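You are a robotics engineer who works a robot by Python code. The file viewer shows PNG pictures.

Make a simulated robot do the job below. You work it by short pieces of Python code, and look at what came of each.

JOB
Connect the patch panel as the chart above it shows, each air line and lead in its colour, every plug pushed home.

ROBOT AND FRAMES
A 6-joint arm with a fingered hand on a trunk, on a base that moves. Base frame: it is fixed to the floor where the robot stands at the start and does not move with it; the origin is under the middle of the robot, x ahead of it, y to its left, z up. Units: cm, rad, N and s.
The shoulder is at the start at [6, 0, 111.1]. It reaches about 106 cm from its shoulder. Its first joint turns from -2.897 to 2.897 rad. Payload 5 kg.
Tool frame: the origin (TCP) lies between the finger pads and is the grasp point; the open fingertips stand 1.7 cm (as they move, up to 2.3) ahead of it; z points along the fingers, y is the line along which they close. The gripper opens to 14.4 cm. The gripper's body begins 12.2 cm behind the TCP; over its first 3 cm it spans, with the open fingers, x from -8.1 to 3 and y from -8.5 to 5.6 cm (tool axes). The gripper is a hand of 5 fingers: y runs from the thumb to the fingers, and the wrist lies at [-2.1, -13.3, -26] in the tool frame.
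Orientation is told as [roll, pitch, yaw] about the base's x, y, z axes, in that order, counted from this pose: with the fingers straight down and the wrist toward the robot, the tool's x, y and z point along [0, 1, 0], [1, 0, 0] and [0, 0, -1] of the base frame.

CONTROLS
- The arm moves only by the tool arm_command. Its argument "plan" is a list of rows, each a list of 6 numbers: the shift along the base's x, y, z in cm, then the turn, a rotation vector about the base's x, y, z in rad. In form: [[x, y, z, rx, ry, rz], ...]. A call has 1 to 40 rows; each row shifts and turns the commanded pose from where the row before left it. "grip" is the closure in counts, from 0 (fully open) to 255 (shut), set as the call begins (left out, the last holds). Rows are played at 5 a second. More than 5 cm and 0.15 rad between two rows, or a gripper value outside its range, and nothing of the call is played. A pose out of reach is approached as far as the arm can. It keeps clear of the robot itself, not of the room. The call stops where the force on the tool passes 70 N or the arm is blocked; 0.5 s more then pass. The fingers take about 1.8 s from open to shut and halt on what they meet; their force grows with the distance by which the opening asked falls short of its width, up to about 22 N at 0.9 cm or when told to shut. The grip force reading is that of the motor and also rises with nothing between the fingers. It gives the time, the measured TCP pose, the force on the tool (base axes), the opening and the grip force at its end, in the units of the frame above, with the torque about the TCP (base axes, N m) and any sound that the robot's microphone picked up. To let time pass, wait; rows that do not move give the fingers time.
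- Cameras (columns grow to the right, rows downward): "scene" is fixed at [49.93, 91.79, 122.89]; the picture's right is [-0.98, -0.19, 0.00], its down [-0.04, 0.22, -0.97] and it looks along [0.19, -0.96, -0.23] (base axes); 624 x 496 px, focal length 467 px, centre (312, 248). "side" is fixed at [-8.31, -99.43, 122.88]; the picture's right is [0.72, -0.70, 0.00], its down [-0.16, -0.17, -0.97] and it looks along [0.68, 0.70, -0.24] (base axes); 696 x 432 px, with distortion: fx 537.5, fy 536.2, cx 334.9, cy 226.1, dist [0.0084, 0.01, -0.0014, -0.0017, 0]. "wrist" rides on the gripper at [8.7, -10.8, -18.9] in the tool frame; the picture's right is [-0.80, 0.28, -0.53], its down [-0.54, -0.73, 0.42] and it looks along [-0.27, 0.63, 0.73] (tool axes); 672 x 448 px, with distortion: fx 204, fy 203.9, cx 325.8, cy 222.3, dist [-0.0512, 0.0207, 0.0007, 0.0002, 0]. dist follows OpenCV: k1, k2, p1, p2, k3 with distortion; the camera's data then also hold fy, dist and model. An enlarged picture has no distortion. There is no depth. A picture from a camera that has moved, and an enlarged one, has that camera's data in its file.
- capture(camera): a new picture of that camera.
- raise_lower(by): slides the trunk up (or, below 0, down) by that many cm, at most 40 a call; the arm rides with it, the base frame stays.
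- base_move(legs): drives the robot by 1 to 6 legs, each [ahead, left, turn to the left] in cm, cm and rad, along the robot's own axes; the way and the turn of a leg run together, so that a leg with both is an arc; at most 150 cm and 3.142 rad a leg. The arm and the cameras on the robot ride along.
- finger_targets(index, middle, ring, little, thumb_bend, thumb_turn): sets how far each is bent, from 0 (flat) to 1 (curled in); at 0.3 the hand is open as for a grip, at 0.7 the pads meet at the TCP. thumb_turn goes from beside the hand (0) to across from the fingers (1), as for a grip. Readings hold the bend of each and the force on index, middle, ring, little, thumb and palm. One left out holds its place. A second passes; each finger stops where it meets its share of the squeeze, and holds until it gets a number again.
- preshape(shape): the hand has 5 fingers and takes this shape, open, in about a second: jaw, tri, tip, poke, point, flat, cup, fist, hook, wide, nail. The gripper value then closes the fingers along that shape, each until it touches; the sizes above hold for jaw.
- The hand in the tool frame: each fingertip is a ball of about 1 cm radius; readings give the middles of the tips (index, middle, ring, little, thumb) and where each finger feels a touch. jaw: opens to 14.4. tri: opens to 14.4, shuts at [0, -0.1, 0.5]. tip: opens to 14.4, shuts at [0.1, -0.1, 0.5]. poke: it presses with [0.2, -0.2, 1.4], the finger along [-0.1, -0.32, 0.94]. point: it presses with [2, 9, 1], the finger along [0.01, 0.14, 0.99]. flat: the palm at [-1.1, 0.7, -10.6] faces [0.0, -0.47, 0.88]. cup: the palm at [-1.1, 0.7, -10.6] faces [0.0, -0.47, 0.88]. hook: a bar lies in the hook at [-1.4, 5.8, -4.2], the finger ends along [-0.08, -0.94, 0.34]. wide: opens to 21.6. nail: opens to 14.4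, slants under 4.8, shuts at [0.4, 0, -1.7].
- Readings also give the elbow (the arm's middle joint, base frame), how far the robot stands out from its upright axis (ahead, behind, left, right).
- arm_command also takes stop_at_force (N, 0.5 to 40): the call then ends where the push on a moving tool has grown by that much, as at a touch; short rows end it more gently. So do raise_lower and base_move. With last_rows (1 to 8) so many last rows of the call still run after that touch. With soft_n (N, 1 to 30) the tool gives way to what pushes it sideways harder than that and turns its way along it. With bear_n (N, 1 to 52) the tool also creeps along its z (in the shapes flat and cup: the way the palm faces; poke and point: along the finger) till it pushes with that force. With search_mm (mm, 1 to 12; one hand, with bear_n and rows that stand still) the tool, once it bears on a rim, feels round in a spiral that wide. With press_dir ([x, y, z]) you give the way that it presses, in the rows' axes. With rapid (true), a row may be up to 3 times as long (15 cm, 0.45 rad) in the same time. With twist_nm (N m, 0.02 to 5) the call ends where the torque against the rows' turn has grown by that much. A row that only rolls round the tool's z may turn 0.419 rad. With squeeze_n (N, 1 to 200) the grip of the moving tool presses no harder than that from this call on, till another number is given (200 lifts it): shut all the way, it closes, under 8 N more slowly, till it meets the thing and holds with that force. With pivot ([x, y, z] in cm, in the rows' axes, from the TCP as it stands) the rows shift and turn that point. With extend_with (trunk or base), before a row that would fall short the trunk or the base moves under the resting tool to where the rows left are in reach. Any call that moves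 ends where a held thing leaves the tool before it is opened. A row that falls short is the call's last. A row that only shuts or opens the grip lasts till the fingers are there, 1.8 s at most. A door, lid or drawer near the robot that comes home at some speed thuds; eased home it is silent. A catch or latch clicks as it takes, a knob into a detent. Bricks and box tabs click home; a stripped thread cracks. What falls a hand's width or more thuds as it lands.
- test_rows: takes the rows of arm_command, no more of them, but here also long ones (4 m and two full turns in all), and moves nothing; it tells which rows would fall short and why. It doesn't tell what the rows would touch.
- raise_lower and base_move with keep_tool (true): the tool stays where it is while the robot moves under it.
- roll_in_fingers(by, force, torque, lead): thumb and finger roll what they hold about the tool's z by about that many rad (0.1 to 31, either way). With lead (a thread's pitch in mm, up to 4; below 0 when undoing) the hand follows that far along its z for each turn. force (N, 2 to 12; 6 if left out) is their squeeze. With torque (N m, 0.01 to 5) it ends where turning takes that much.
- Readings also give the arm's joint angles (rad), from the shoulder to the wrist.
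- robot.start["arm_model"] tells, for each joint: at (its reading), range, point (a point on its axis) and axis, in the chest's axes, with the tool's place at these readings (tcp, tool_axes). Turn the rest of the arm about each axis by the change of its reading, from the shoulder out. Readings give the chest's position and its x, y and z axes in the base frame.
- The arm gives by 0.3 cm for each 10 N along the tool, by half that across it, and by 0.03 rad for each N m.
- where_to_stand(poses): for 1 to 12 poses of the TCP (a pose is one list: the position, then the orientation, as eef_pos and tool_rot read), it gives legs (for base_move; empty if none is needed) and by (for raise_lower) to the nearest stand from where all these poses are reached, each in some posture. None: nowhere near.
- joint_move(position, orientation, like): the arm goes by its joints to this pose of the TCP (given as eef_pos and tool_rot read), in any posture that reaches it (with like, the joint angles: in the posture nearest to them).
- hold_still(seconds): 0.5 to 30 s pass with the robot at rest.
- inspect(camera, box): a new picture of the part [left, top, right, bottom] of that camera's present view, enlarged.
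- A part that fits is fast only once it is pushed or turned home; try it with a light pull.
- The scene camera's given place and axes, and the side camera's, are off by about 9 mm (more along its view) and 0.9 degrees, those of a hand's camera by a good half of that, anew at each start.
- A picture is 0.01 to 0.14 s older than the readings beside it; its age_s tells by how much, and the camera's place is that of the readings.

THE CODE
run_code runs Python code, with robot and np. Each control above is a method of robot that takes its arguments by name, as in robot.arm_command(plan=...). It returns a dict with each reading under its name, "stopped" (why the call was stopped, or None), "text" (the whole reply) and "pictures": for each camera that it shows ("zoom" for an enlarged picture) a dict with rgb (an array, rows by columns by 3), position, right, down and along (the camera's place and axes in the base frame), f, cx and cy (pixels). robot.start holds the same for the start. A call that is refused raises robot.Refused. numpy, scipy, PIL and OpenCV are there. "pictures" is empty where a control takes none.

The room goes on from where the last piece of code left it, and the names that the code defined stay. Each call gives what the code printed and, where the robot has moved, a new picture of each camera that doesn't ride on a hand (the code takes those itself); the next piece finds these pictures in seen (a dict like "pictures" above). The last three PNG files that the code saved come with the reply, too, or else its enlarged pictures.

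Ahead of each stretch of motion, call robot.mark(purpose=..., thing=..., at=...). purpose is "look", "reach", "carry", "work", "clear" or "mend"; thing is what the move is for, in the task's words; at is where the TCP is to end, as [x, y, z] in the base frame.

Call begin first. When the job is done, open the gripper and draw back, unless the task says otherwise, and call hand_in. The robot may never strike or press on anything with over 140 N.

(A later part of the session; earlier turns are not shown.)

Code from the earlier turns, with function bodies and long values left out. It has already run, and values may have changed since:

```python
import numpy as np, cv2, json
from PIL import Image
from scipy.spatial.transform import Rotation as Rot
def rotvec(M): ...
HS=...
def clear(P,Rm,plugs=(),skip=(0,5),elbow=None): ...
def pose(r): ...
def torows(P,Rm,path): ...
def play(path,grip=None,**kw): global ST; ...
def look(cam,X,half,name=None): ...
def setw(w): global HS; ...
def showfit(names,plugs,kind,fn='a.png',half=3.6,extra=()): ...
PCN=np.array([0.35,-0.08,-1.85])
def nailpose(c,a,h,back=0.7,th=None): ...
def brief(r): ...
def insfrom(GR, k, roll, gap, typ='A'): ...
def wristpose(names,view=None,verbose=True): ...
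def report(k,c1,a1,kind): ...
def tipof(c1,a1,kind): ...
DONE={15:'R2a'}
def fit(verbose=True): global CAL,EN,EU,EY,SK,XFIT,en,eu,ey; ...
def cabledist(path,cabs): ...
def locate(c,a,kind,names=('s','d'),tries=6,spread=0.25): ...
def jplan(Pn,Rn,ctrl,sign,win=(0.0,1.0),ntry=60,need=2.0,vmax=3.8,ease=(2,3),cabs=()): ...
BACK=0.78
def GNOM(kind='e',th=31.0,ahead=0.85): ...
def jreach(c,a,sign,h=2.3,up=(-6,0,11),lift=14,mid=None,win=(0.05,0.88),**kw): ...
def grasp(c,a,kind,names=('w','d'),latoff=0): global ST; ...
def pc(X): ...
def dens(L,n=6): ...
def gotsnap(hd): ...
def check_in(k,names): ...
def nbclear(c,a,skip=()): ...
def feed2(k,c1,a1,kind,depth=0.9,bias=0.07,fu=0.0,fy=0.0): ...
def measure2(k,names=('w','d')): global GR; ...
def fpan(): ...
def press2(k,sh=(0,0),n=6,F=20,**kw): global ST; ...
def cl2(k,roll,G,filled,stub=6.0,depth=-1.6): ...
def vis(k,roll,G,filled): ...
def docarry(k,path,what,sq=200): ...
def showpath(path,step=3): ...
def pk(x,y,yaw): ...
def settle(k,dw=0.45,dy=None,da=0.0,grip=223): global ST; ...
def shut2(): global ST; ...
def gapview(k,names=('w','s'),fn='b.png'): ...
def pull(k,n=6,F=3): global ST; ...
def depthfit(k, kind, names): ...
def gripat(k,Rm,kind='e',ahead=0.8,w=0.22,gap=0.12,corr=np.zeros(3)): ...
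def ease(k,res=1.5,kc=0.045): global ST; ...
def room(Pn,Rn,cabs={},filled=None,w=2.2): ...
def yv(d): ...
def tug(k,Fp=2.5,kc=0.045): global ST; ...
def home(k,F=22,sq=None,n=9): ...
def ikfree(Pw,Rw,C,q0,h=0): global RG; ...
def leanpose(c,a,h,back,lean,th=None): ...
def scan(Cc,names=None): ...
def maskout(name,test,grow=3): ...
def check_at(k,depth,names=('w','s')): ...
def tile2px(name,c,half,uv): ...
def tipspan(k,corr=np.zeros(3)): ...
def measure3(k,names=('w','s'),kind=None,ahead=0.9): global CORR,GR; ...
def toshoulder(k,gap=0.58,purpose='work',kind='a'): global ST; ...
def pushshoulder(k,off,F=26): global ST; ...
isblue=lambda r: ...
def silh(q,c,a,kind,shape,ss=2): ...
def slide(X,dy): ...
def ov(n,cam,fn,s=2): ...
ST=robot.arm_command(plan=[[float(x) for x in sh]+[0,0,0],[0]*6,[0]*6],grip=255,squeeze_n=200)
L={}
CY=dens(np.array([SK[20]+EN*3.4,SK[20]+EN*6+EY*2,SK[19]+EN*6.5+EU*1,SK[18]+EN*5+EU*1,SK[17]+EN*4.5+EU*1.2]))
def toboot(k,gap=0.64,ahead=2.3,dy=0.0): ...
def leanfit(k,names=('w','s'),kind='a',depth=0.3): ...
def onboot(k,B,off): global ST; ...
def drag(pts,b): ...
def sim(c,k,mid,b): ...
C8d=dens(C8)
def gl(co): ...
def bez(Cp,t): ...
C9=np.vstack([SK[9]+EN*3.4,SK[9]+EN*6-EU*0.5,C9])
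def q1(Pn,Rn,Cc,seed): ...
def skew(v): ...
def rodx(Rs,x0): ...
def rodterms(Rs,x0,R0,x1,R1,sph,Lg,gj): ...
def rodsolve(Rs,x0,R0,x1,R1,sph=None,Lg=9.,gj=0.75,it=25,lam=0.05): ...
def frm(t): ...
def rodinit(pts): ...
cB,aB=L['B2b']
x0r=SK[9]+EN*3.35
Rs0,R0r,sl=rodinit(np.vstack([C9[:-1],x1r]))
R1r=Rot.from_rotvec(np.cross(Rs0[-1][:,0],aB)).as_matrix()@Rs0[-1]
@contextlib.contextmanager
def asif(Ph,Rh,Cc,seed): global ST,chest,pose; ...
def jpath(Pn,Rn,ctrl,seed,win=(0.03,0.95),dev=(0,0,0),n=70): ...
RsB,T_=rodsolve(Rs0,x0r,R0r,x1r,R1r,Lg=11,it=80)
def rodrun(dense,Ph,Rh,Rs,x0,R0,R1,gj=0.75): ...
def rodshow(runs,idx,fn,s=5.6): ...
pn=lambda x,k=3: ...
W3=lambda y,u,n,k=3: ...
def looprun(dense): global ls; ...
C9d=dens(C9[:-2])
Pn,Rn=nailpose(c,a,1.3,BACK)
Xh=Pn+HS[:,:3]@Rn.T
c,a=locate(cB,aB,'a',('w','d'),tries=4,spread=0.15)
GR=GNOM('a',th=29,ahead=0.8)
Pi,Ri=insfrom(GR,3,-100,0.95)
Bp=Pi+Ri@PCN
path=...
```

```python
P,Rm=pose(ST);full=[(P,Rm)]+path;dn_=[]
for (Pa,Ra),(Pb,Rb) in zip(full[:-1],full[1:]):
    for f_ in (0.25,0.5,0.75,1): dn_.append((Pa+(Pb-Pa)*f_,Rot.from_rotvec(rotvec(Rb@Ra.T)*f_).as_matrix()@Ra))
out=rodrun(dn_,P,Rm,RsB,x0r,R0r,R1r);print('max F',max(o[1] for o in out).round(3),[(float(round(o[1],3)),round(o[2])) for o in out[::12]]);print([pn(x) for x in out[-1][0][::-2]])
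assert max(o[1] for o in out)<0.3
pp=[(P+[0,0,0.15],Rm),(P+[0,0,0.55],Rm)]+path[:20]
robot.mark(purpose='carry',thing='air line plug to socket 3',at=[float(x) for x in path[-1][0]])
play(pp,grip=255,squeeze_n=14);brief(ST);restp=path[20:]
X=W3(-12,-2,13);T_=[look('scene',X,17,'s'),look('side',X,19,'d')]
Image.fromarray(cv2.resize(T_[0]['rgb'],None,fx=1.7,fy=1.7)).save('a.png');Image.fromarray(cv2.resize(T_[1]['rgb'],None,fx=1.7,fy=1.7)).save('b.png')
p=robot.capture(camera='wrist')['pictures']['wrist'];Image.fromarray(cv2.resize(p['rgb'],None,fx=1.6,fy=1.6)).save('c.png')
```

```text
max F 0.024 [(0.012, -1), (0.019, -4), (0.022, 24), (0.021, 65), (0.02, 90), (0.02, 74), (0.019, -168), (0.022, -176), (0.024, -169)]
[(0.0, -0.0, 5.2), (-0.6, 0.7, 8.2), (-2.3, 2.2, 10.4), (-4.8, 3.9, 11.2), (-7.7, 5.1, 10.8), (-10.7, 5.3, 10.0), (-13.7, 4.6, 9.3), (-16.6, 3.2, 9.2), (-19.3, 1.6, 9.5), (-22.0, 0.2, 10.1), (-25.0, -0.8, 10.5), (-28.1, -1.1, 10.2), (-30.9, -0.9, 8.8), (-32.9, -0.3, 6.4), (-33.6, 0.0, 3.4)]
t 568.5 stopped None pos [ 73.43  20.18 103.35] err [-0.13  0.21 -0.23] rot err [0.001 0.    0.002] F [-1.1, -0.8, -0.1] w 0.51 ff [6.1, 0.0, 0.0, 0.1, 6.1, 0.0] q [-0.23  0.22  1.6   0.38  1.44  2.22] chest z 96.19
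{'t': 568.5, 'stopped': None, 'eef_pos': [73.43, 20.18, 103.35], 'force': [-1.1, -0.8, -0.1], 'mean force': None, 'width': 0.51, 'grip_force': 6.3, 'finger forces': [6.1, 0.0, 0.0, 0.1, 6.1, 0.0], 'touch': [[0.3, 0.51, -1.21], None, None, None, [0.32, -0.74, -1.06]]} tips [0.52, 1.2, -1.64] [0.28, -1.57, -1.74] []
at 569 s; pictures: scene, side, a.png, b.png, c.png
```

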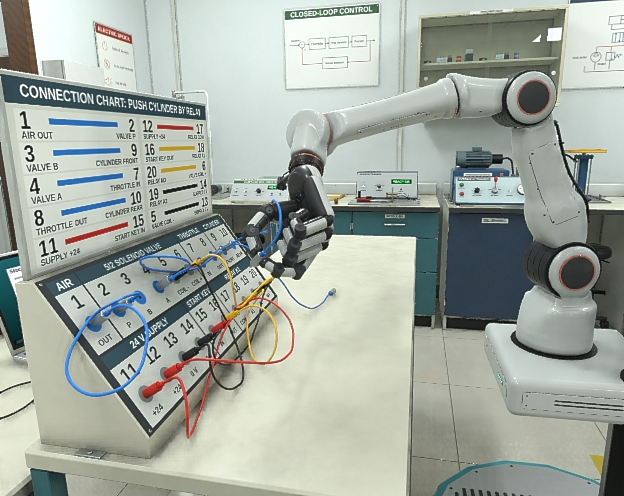

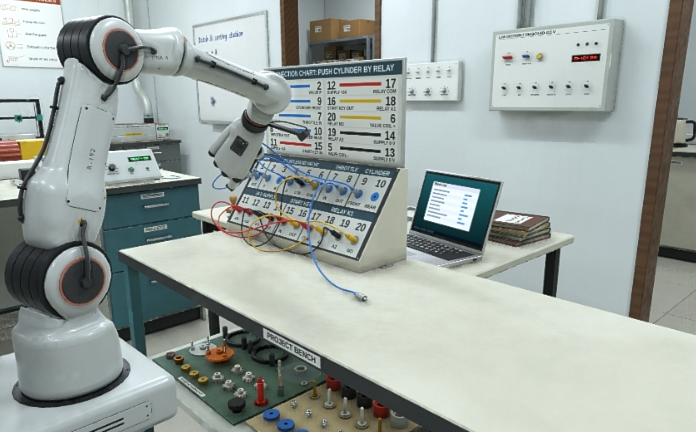

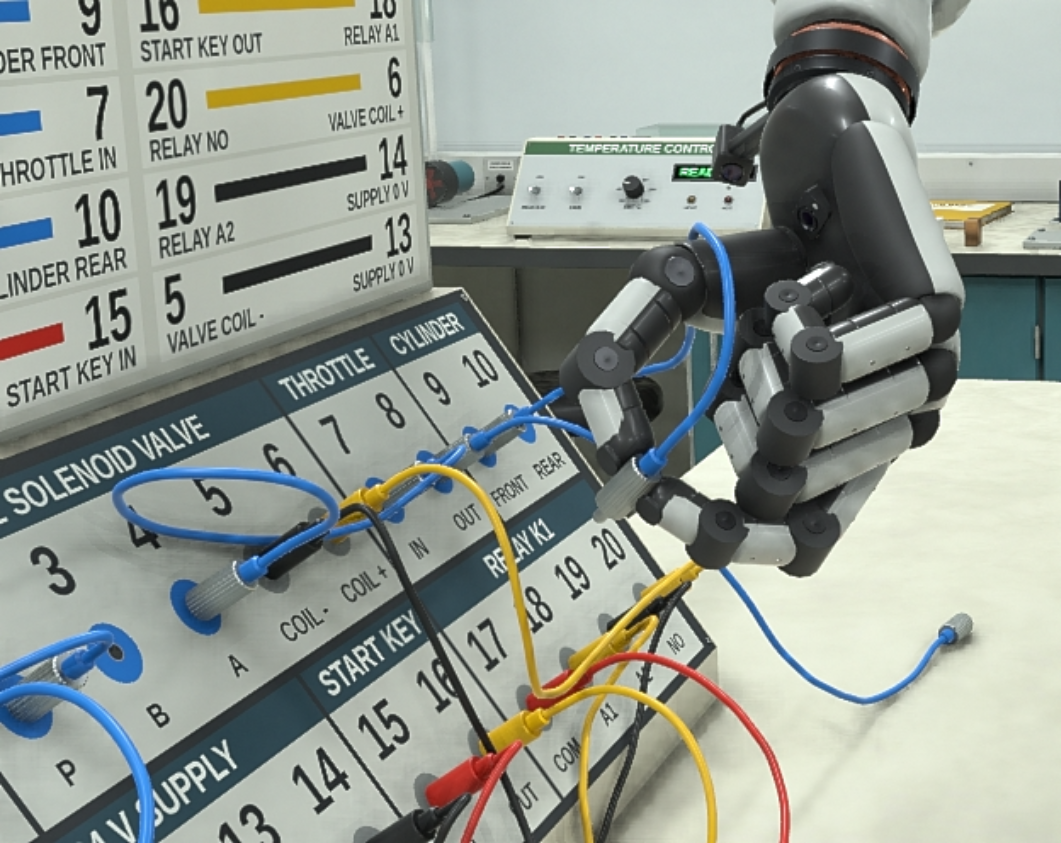

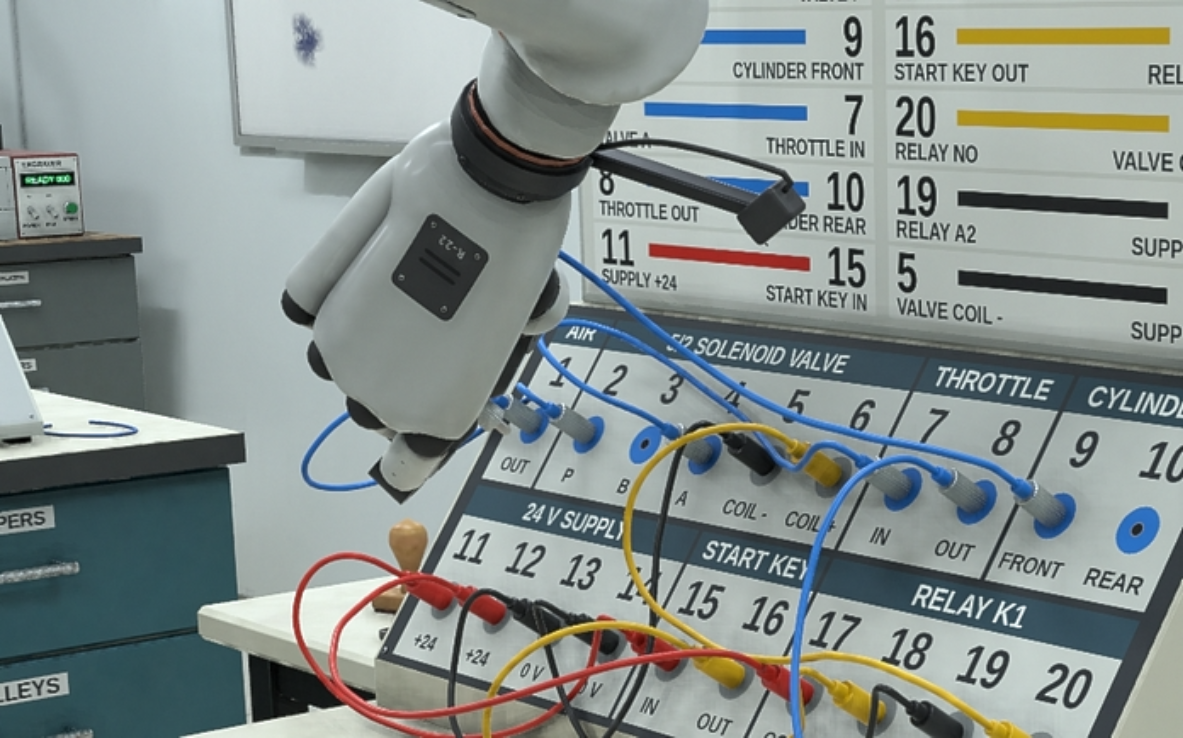

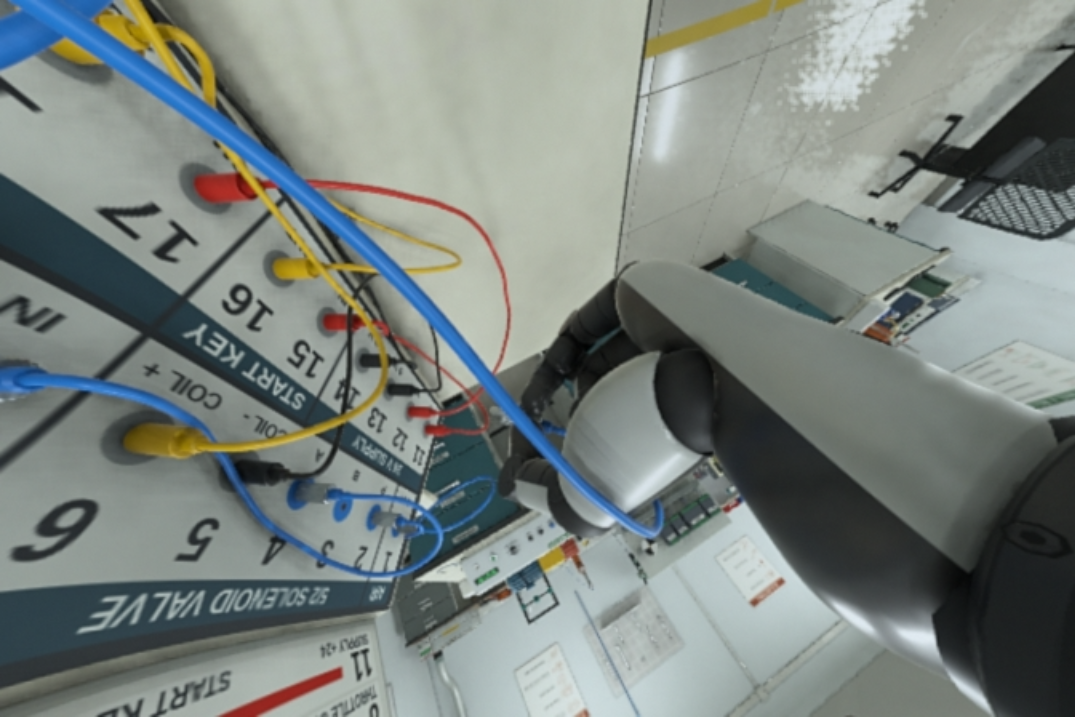

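```python
P,Rm=pose(ST);P1,R1_=restp[0]
play([(P+(P1-P)*0.4,Rot.from_rotvec(rotvec(R1_@Rm.T)*0.4).as_matrix()@Rm)]+restp);brief(ST)
c1,a1=measure3(3,ahead=0.9)
X=SK[3]+EN*3;T_=[look('wrist',X,7,'w_c'),look('scene',X,9,'s_c')]
Image.fromarray(np.hstack([cv2.resize(p['rgb'],(int(p['rgb'].shape[1]*600/p['rgb'].shape[0]),600)) for p in T_])).save('b.png')
```

```text
t 570.6 stopped None pos [ 88.38  28.33 100.97] err [ 0.23 -0.1   0.28] rot err [-0.002  0.002  0.001] F [-0.7, 0.5, -0.1] w 0.47 ff [7.1, 0.0, 0.1, 0.0, 7.4, 0.0] q [-0.25  0.71  1.04  0.54  1.43  2.04] chest z 96.17
{'t': 570.6, 'stopped': None, 'eef_pos': [88.38, 28.33, 100.97], 'force': [-0.7, 0.5, -0.1], 'mean force': None, 'width': 0.47, 'grip_force': 6.2, 'finger forces': [7.1, 0.0, 0.1, 0.0, 7.4, 0.0], 'touch': [[0.19, 0.51, -1.25], None, None, None, [0.3, -0.74, -1.04]]} tips [0.5, 1.21, -1.5] [0.28, -1.57, -1.74] []
wrist rings [1, 2, 3, 3, 4, 5, 13, 14] corr [ 0.111  0.143  0.163 -0.002  0.003  0.001] res 0.014915888895370877
tip (y,u,n) [-0.05  0.38  0.74] axis err deg (y,u) [ 3.9 -1.4] tool c [ 0.925 -0.177 -0.855] a [0.842 0.014 0.539]
scores [60, 59, 59, 55, 46, 35] spread [0.   0.2  0.21 0.21 0.23 0.46]
at 571 s; pictures: scene, side, a.png, b.png
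```

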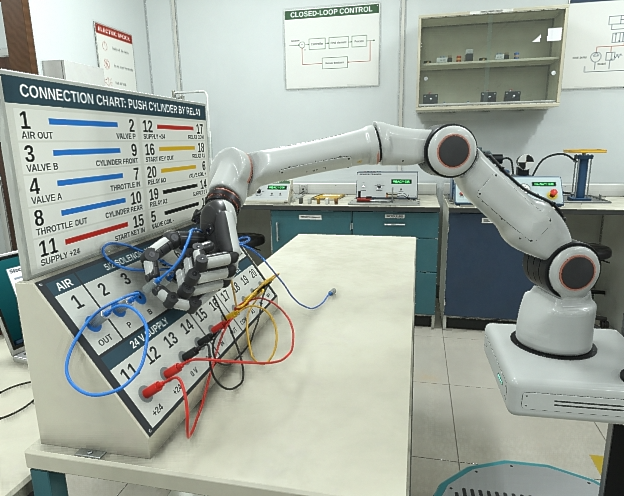

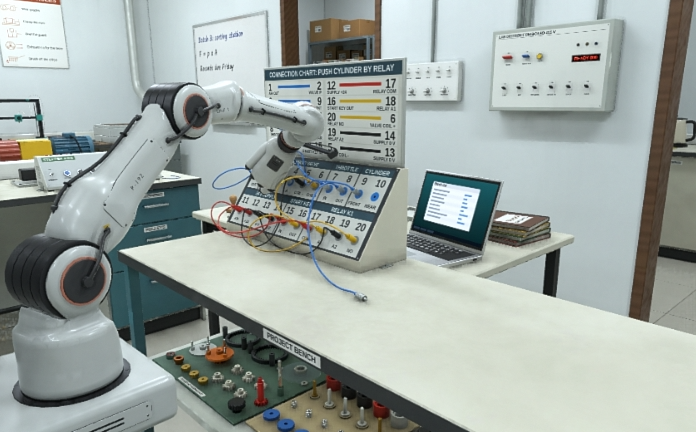

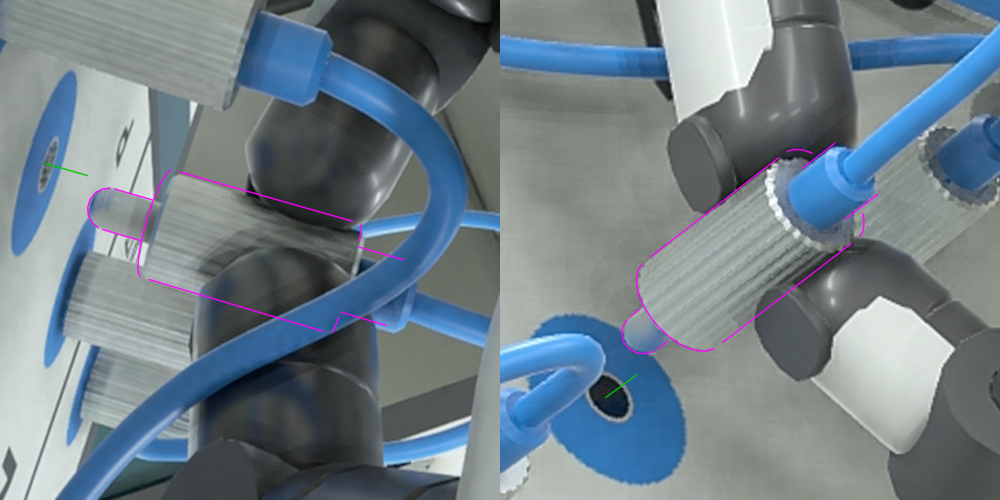

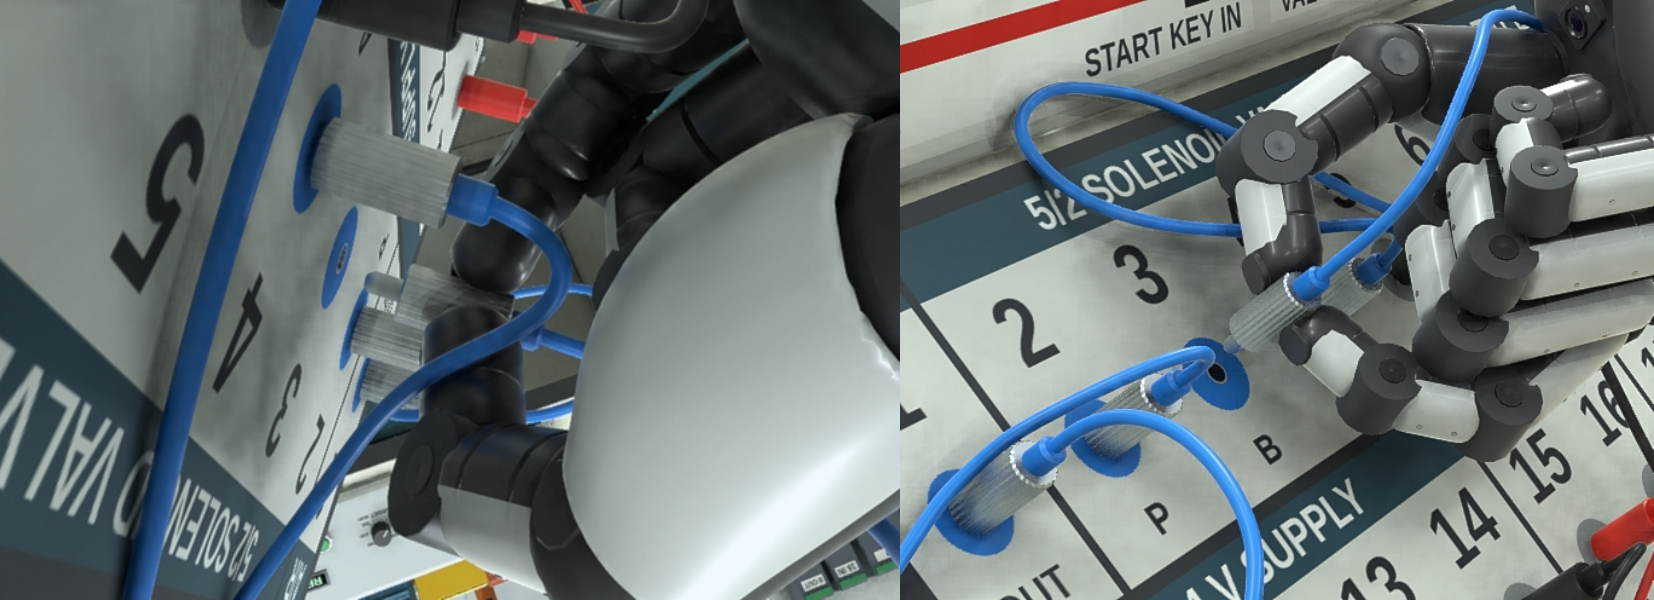

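```python
tip_=tipof(c1,a1,'a');a1=a1-EY*(a1@EY)*0.9;a1/=np.linalg.norm(a1);c1=tip_-a1*(1.27+0.94);report(3,c1,a1,'a')
showfit(['w','s'],[(c1,a1)],'a',extra=[[SK[3],SK[3]+EN*0.6]],half=3.2)
d=feed2(3,c1,a1,'a',depth=0.7,bias=0); print(fpan()); gapview(3)
```

```text
tip (y,u,n) [-0.05  0.38  0.74] axis err deg (y,u) [ 0.4 -1.4] tool c [ 0.856 -0.152 -0.74 ] a [0.873 0.003 0.487]
t 572.7 stopped None pos [89.08 28.27 99.91] err [-0.24 -0.09  0.11] rot err [ 0.001 -0.     0.001] F [-5.1, -0.5, 3.3] w 0.42 ff [13.7, 0.1, 0.1, 0.0, 12.2, 0.1] q [-0.25  0.74  1.02  0.55  1.42  2.03] chest z 96.22
depth by arm 0.44 F 6.1 [-0.02, -0.02, -0.11] [0.5, 1.21, -1.5] [0.13, -1.5, -1.81] []
[-0.7 -0.2  6.1]
at 573 s; pictures: scene, side, a.png, b.png
```

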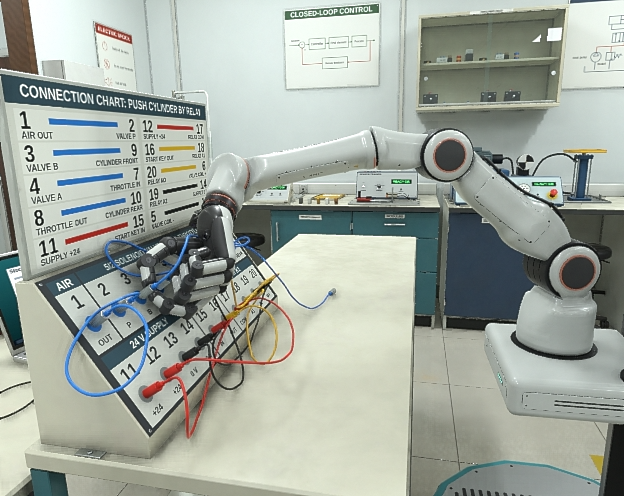

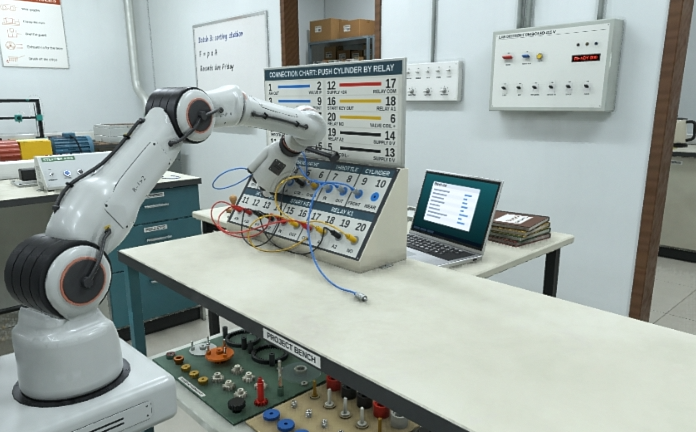

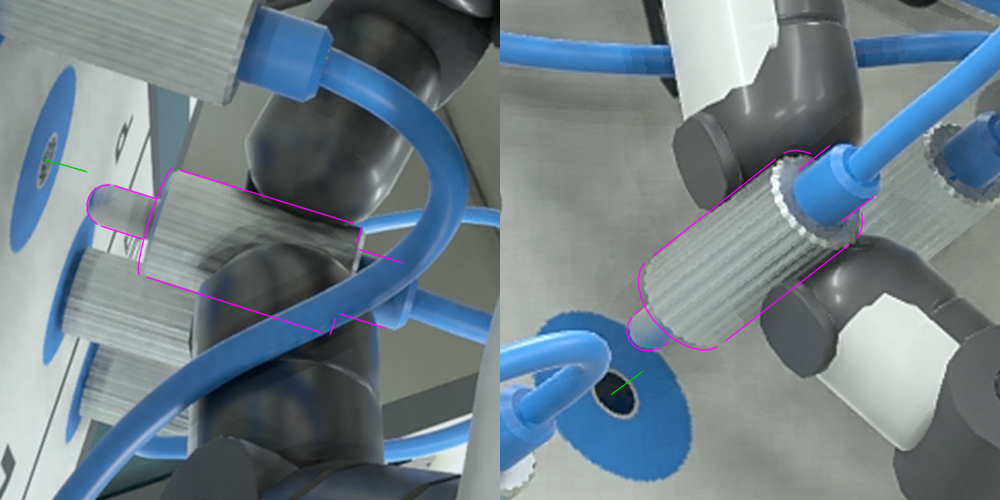

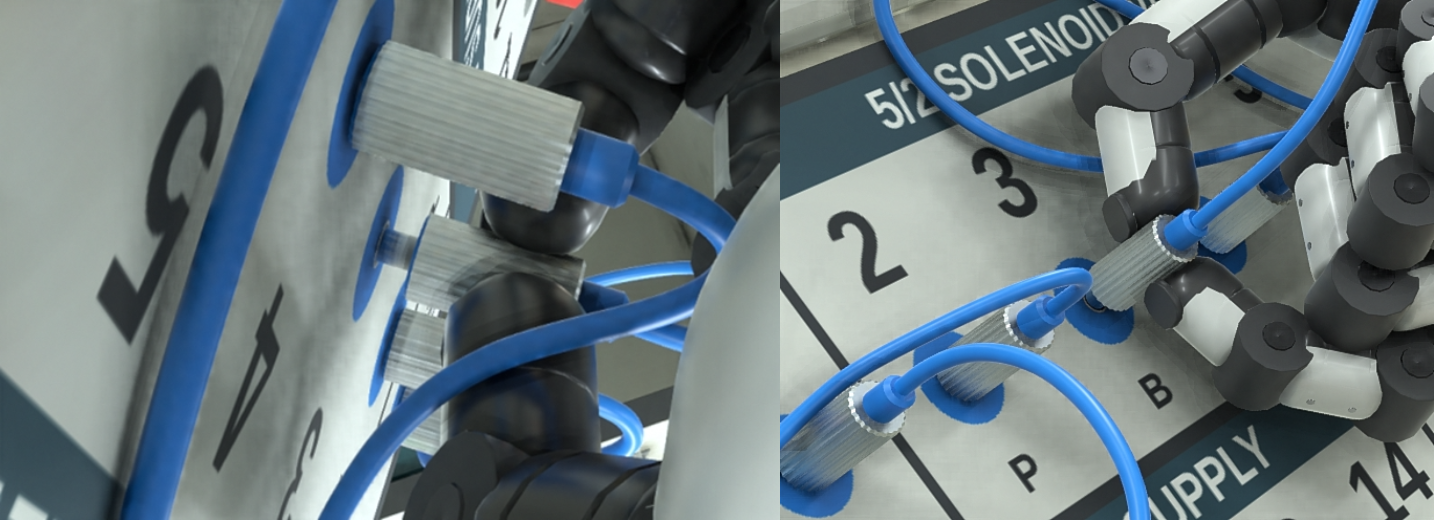

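```python
off=toboot(3)
X=SK[3]+EN*2;look('wrist',X,4,'w');look('wrist',SK[3]-EY*7,6,'w_b');CORR=wristpose(['w','w_b'])[:3];look('scene',X,4,'s')
B=leanfit(3);tipspan(3,CORR)
```

```text
t 574.6 stopped None pos [ 87.98  28.73 100.62] err [ 0.07 -0.16 -0.14] rot err [ 0.    -0.002 -0.   ] F [0.3, -0.2, -0.4] w 1.75 ff [0.0, 0.0, 0.1, 0.1, 0.1, 0.1] q [-0.26  0.7   1.06  0.55  1.41  2.04] chest z 96.22
off [-0.15 -0.07 -0.14] [-0.2 -0.2 -0.5]
wrist rings [1, 2, 3, 3, 4, 5, 11, 13] corr [ 0.155  0.094  0.068 -0.001  0.002  0.002] res 0.05912999495376603
[(67, [0.28, -0.09, -0.05]), (67, [0.28, -0.09, -0.05]), (67, [0.28, -0.09, -0.05]), (66, [0.21, -0.01, -0.01]), (66, [0.19, -0.01, -0.01])]
boot [ 0.29 -0.09  3.64]
    [ 0.41 -2.    3.82]    [-0.46  1.74  3.93]
at 575 s; pictures: scene, side, a.png
```

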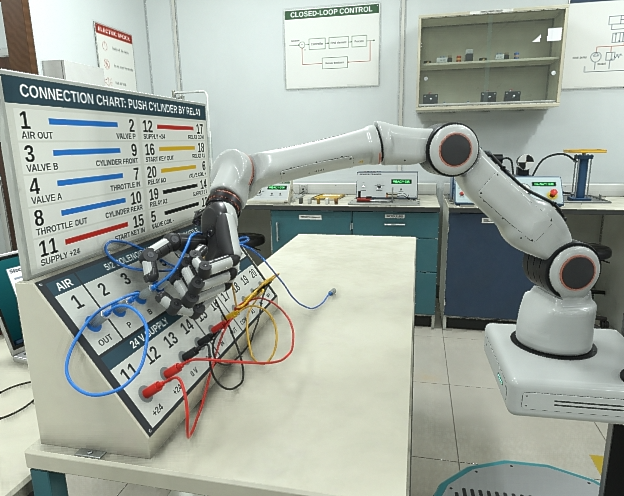

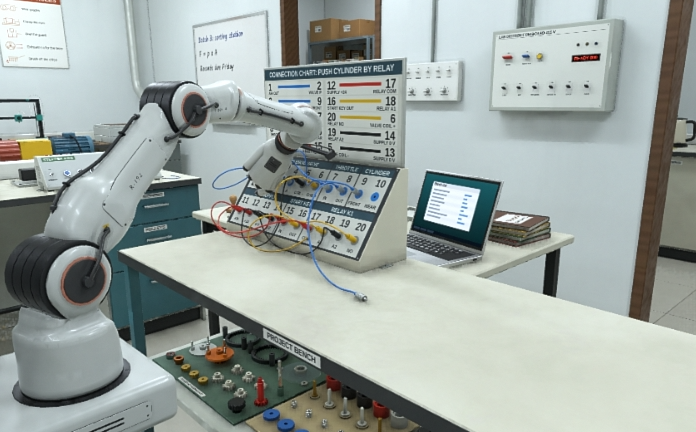

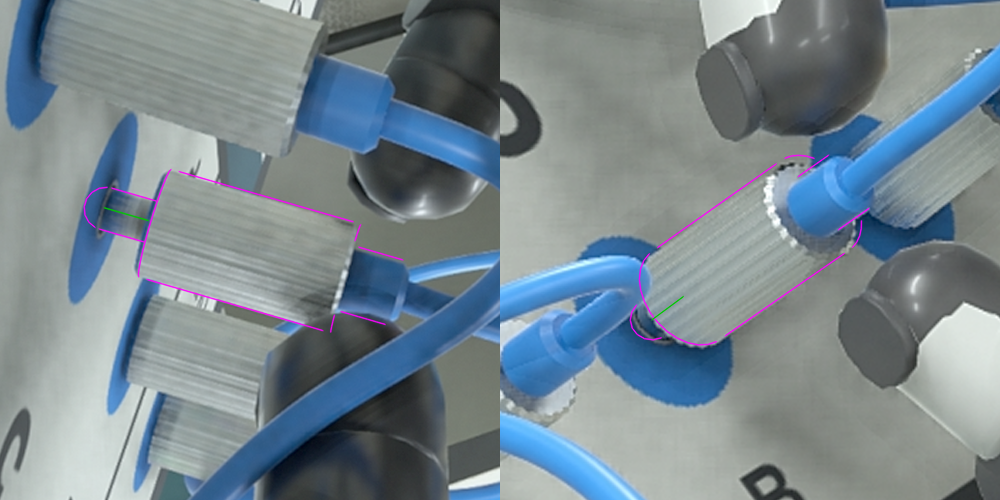

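```python
onboot(3,B,np.array([off[0],off[1],-0.21]));gapview(3)
```

```text
shut 0.09 [10.4, 0.1, 0.0, 0.1, 10.9, 0.0] [-0.2  0.1  0.7] [0.47, 0.99, -1.65] [0.4, -1.43, -1.7]
    [ 0.48 -1.09  4.02]    [0.02 1.28 4.06]    [ 0.48 -0.42  3.93]    [0.55 0.53 3.63]
at 576 s; pictures: scene, side, b.png
```

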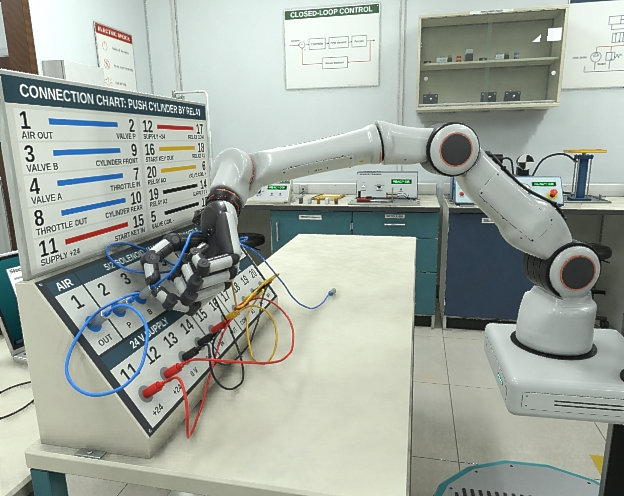

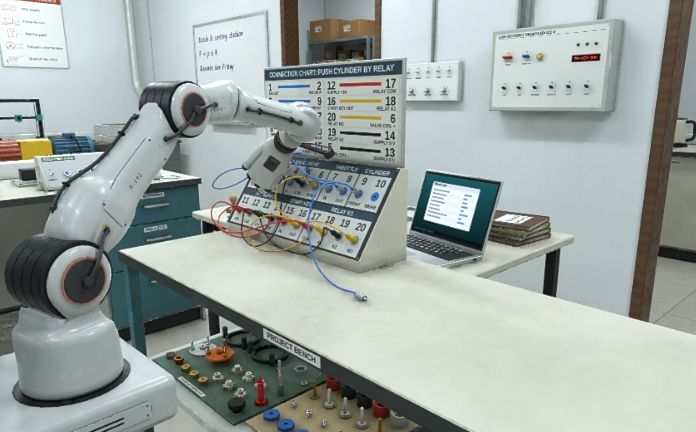

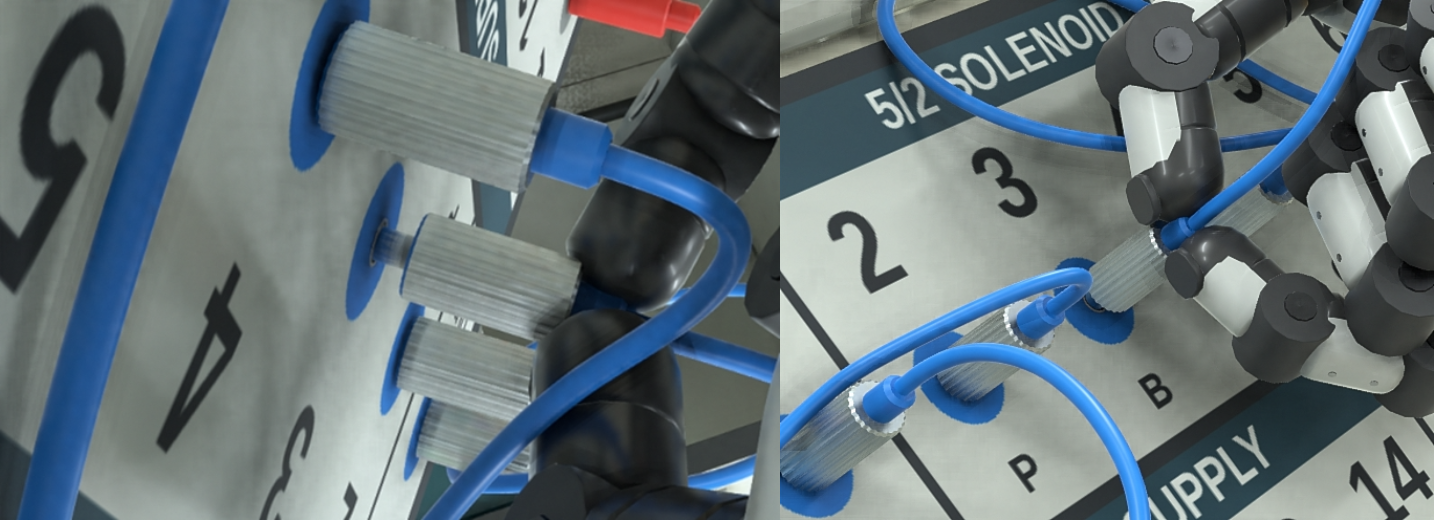

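```python
hd=press2(3,(-0.5,0.08),n=10,F=28,grip=255,squeeze_n=13);tipspan(3,CORR)
ok=gotsnap(hd);print('snap',ok)
if ok: tug(3,Fp=1.0,kc=0.052)
gapview(3)
```

```text
press: F(y,u,n) [ 1.6 -5.3 27.7] moved [-0.48  0.18 -0.86] ff 28.8 12.1 w 0.17 [0.49, 1.07, -1.63] [0.12, -1.31, -1.83] stopped None ['heard: snap']
    [ 0.03 -1.    3.15]    [-0.41  1.35  3.5 ]    [ 0.09 -0.57  2.74]    [0.06 0.68 3.06]
snap True
tug: F [ 2.9 -1.2  2.3] moved 0.20 []
at 579 s; pictures: scene, side, b.png
```

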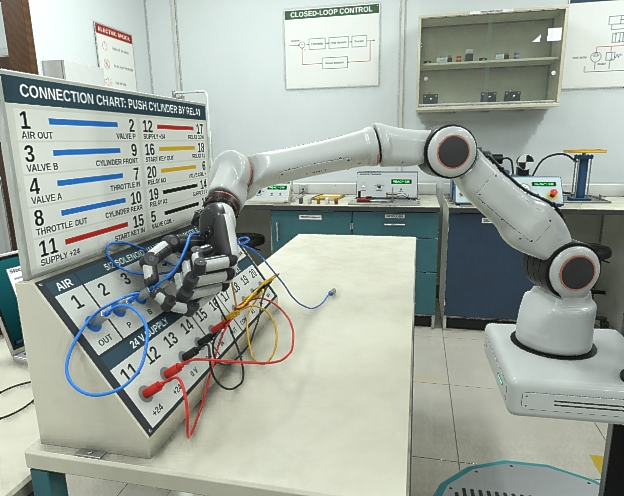

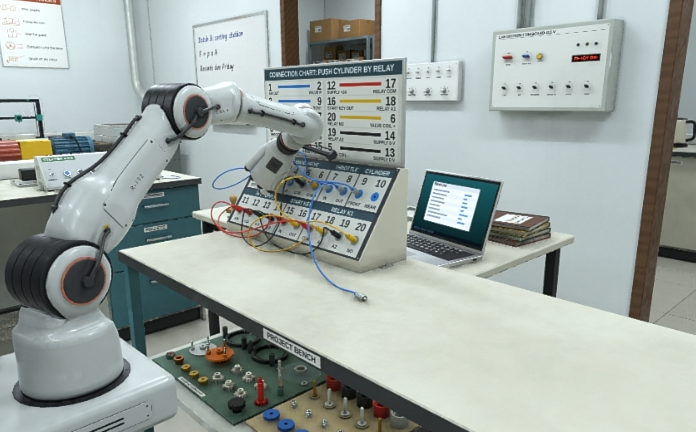

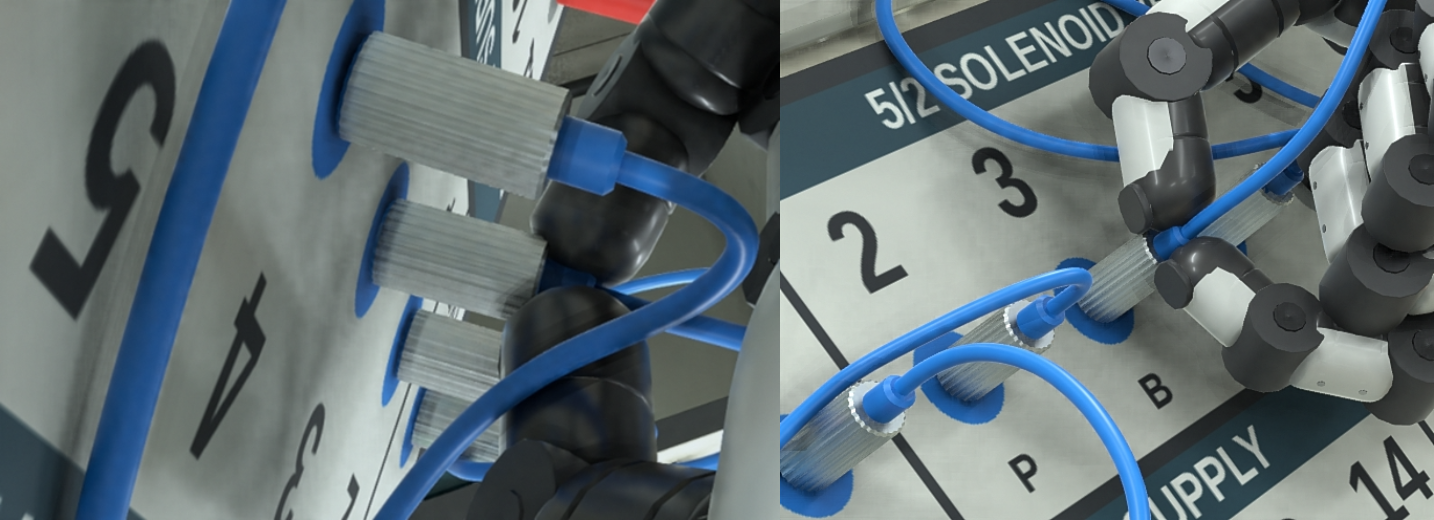

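```python
P,Rm=pose(ST);B0=P+Rm@PCN
def hsph(P_,R_):
    sph=np.c_[P_+HS[:,:3]@R_.T,HS[:,3]]
    return np.vstack([sph,np.c_[(sph[[0,1,2,5,6,6,7,8,10,12],:3]*[[1],[1],[1],[1],[1.33],[0.67],[1],[1],[1],[1]]+sph[[1,2,3,6,7,7,8,9,11,13],:3]*[[1],[1],[1],[1],[0.67],[1.33],[1],[1],[1],[1]])/2,[1,1.1,1.2,1.1,1.35,1.45,1.8,2.2,1.1,1.1]]])
# rod state at the seated plug
Rs=RsB.copy();setw(1.2);Rrel=dn_[0][1].T@R1r;Rrel=Rot.from_rotvec(np.cross(Rrel[:,0],GR['a'])).as_matrix()@Rrel
for P_,R_ in dn_:
    sph=hsph(P_,R_);Rs,T_=rodsolve(Rs,x0r,R0r,P_+R_@(GR['c']-GR['a']*2.07),R_@Rrel,np.vstack([sph[1:5],sph[6:]]),Lg=11,it=22)
R1s=R_@Rrel;R1s=Rot.from_rotvec(np.cross(R1s[:,0],-EN)).as_matrix()@R1s;x1s=SK[3]+EN*3.35
sph=hsph(P,Rm);RsS,T_=rodsolve(Rs,x0r,R0r,x1s,R1s,np.vstack([sph[1:5],sph[6:]]),Lg=11,it=60);print([pn(x) for x in T_[6][::-2]])
ex={}
for nm,ctl in (('straight',[(-2.3,0,3),(-6,0,9),(-14,-3,20)]),('down5',[(-2.5,0,3),(-4,-5,6.5),(-8,-7,13),(-16,-9,20)]),('down8',[(-2.5,0,3.2),(-3,-8,5.5),(-7,-10,12),(-16,-11,20)]),('down11',[(-2.5,0,3.2),(-3,-10,6),(-6,-14,12),(-16,-13,20)])):
    pts=[bez([np.zeros(3)]+ctl,t_) for t_ in np.linspace(0,1,90)];Rs=RsS.copy();setw(2.4);o=[];cl_=[]
    for v in pts:
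        P_=P+EY*v[0]+EU*v[1]+EN*v[2];Rs,T_=rodsolve(Rs,x0r,R0r,x1s,R1s,hsph(P_,Rm),Lg=11,it=16);o.append((np.linalg.norm(T_[7]),len(T_[2]),T_[6][10:20].mean(0)));cl_.append(clear(P_,Rm,list(DONE)+[3],skip=(0,5,1,6)))
    print(nm,'Fmax %.3f'%max(x[0] for x in o),'last contact at',np.round(pts[max([i for i,x in enumerate(o) if x[1]]+[0])],1),'mid',[pn(x[2]) for x in o[::15]],'clear',np.min(cl_,0).round(1))
```

```text
[(0.0, -0.0, 3.3), (-0.5, 0.6, 6.4), (-2.1, 2.0, 8.7), (-4.5, 3.7, 9.9), (-7.4, 4.9, 10.0), (-10.5, 5.3, 9.5), (-13.5, 4.7, 9.0), (-16.4, 3.4, 9.0), (-19.2, 1.9, 9.4), (-21.9, 0.5, 10.0), (-24.9, -0.5, 10.4), (-28.0, -0.9, 10.1), (-30.9, -0.8, 8.8), (-32.9, -0.3, 6.4), (-33.6, 0.0, 3.4)]
straight Fmax 0.125 last contact at [-5.2 -0.4  7.6] mid [(-15.6, 3.4, 9.4), (-15.4, 4.0, 11.0), (-15.3, 4.5, 13.0), (-14.7, 4.8, 10.6), (-16.5, -6.3, 11.3), (-16.5, -6.3, 11.3)] clear [12.5  2.3  0.6]
down5 Fmax 0.187 last contact at [-5.4 -4.4  8. ] mid [(-15.6, 3.4, 9.4), (-15.5, 3.5, 11.3), (-15.6, 2.5, 13.5), (-16.4, -0.8, 12.2), (-16.5, -6.3, 11.3), (-16.5, -6.3, 11.3)] clear [12.5  2.3  0.6]
down8 Fmax 0.052 last contact at [-5.  -6.8  7.9] mid [(-15.6, 3.4, 9.4), (-15.7, 2.9, 11.3), (-15.7, 1.1, 13.3), (-16.2, -0.6, 13.2), (-16.5, -6.3, 11.3), (-16.5, -6.3, 11.3)] clear [11.5  2.3  0.6]
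down11 Fmax 0.028 last contact at [-4.7 -8.9  8.1] mid [(-15.6, 3.4, 9.4), (-15.7, 2.6, 11.3), (-15.8, 0.2, 13.4), (-16.6, -6.7, 11.0), (-16.5, -6.3, 11.3), (-16.5, -6.3, 11.3)] clear [9.7 2.3 0.6]
at 579 s; pictures: none, as the robot has not moved
```

```python
DONE[3]='B2b'
ctl=[np.zeros(3),(-2.6,0,3.3),(-3,-1.5,4.8),(-3.5,-5.5,5.5),(-4.4,-7.8,7.2)]
pts=[bez(ctl,t_) for t_ in (0,0,0.04,0.13,0.25,0.4,0.55,0.7,0.85,0.96,1)]
path=[(P+EY*v[0]+EU*v[1]+EN*v[2],Rm) for v in pts];setw(2.4)
print([np.round(clear(P_,R_,list(DONE)),1).tolist() for P_,R_ in path[3:]],robot.test_rows(plan=torows(P,Rm,path))['text'].split('\n')[0])
robot.mark(purpose='clear',thing='seated air plug and its hose',at=[float(x) for x in path[-1][0]])
play(path[:5],grip=213);play(path[5:],stop_at_force=3.5)
X=W3(-10,-2,9);T_=[look('scene',X,15,'s'),look('side',X,17,'d')]
Image.fromarray(cv2.resize(T_[0]['rgb'],None,fx=1.7,fy=1.7)).save('a.png');Image.fromarray(cv2.resize(T_[1]['rgb'],None,fx=1.7,fy=1.7)).save('b.png')
p=robot.capture(camera='wrist')['pictures']['wrist'];Image.fromarray(cv2.resize(p['rgb'],None,fx=1.6,fy=1.6)).save('c.png')
```

```text
[[13.3, 3.9, 1.1], [13.6, 5.0, 2.0], [13.5, 6.1, 2.0], [12.9, 7.1, 2.7], [12.0, 7.8, 2.9], [11.1, 8.6, 3.7], [10.5, 9.3, 4.2], [10.3, 9.5, 4.5]] every row is in reach
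t 581.5 stopped None pos [ 85.93  26.88 101.57] err [ 0.08  0.06 -0.02] rot err [ 0.    -0.003  0.003] F [0.6, 1.0, 0.3] w 2.55 ff [0.1, 0.0, 0.0, 0.1, 0.0, 0.0] q [-0.24  0.61  1.2   0.57  1.4   2.  ] chest z 96.16
t 586.0 stopped stopped in row 6: the force on the tool changed by as much as was asked; the commanded pose now lies on the row's line, as far along as the tool got pos [78.05 24.66 98.25] err [ 0.1   0.09 -0.05] rot err [-0.002  0.012  0.006] F [3.6, 0.7, -0.7] w 2.54 ff [0.1, 0.1, 0.0, 0.0, 0.1, 0.0] q [-0.23  0.39  1.59  0.67  1.3   1.87] chest z 96.17
at 586 s; pictures: scene, side, a.png, b.png, c.png
```

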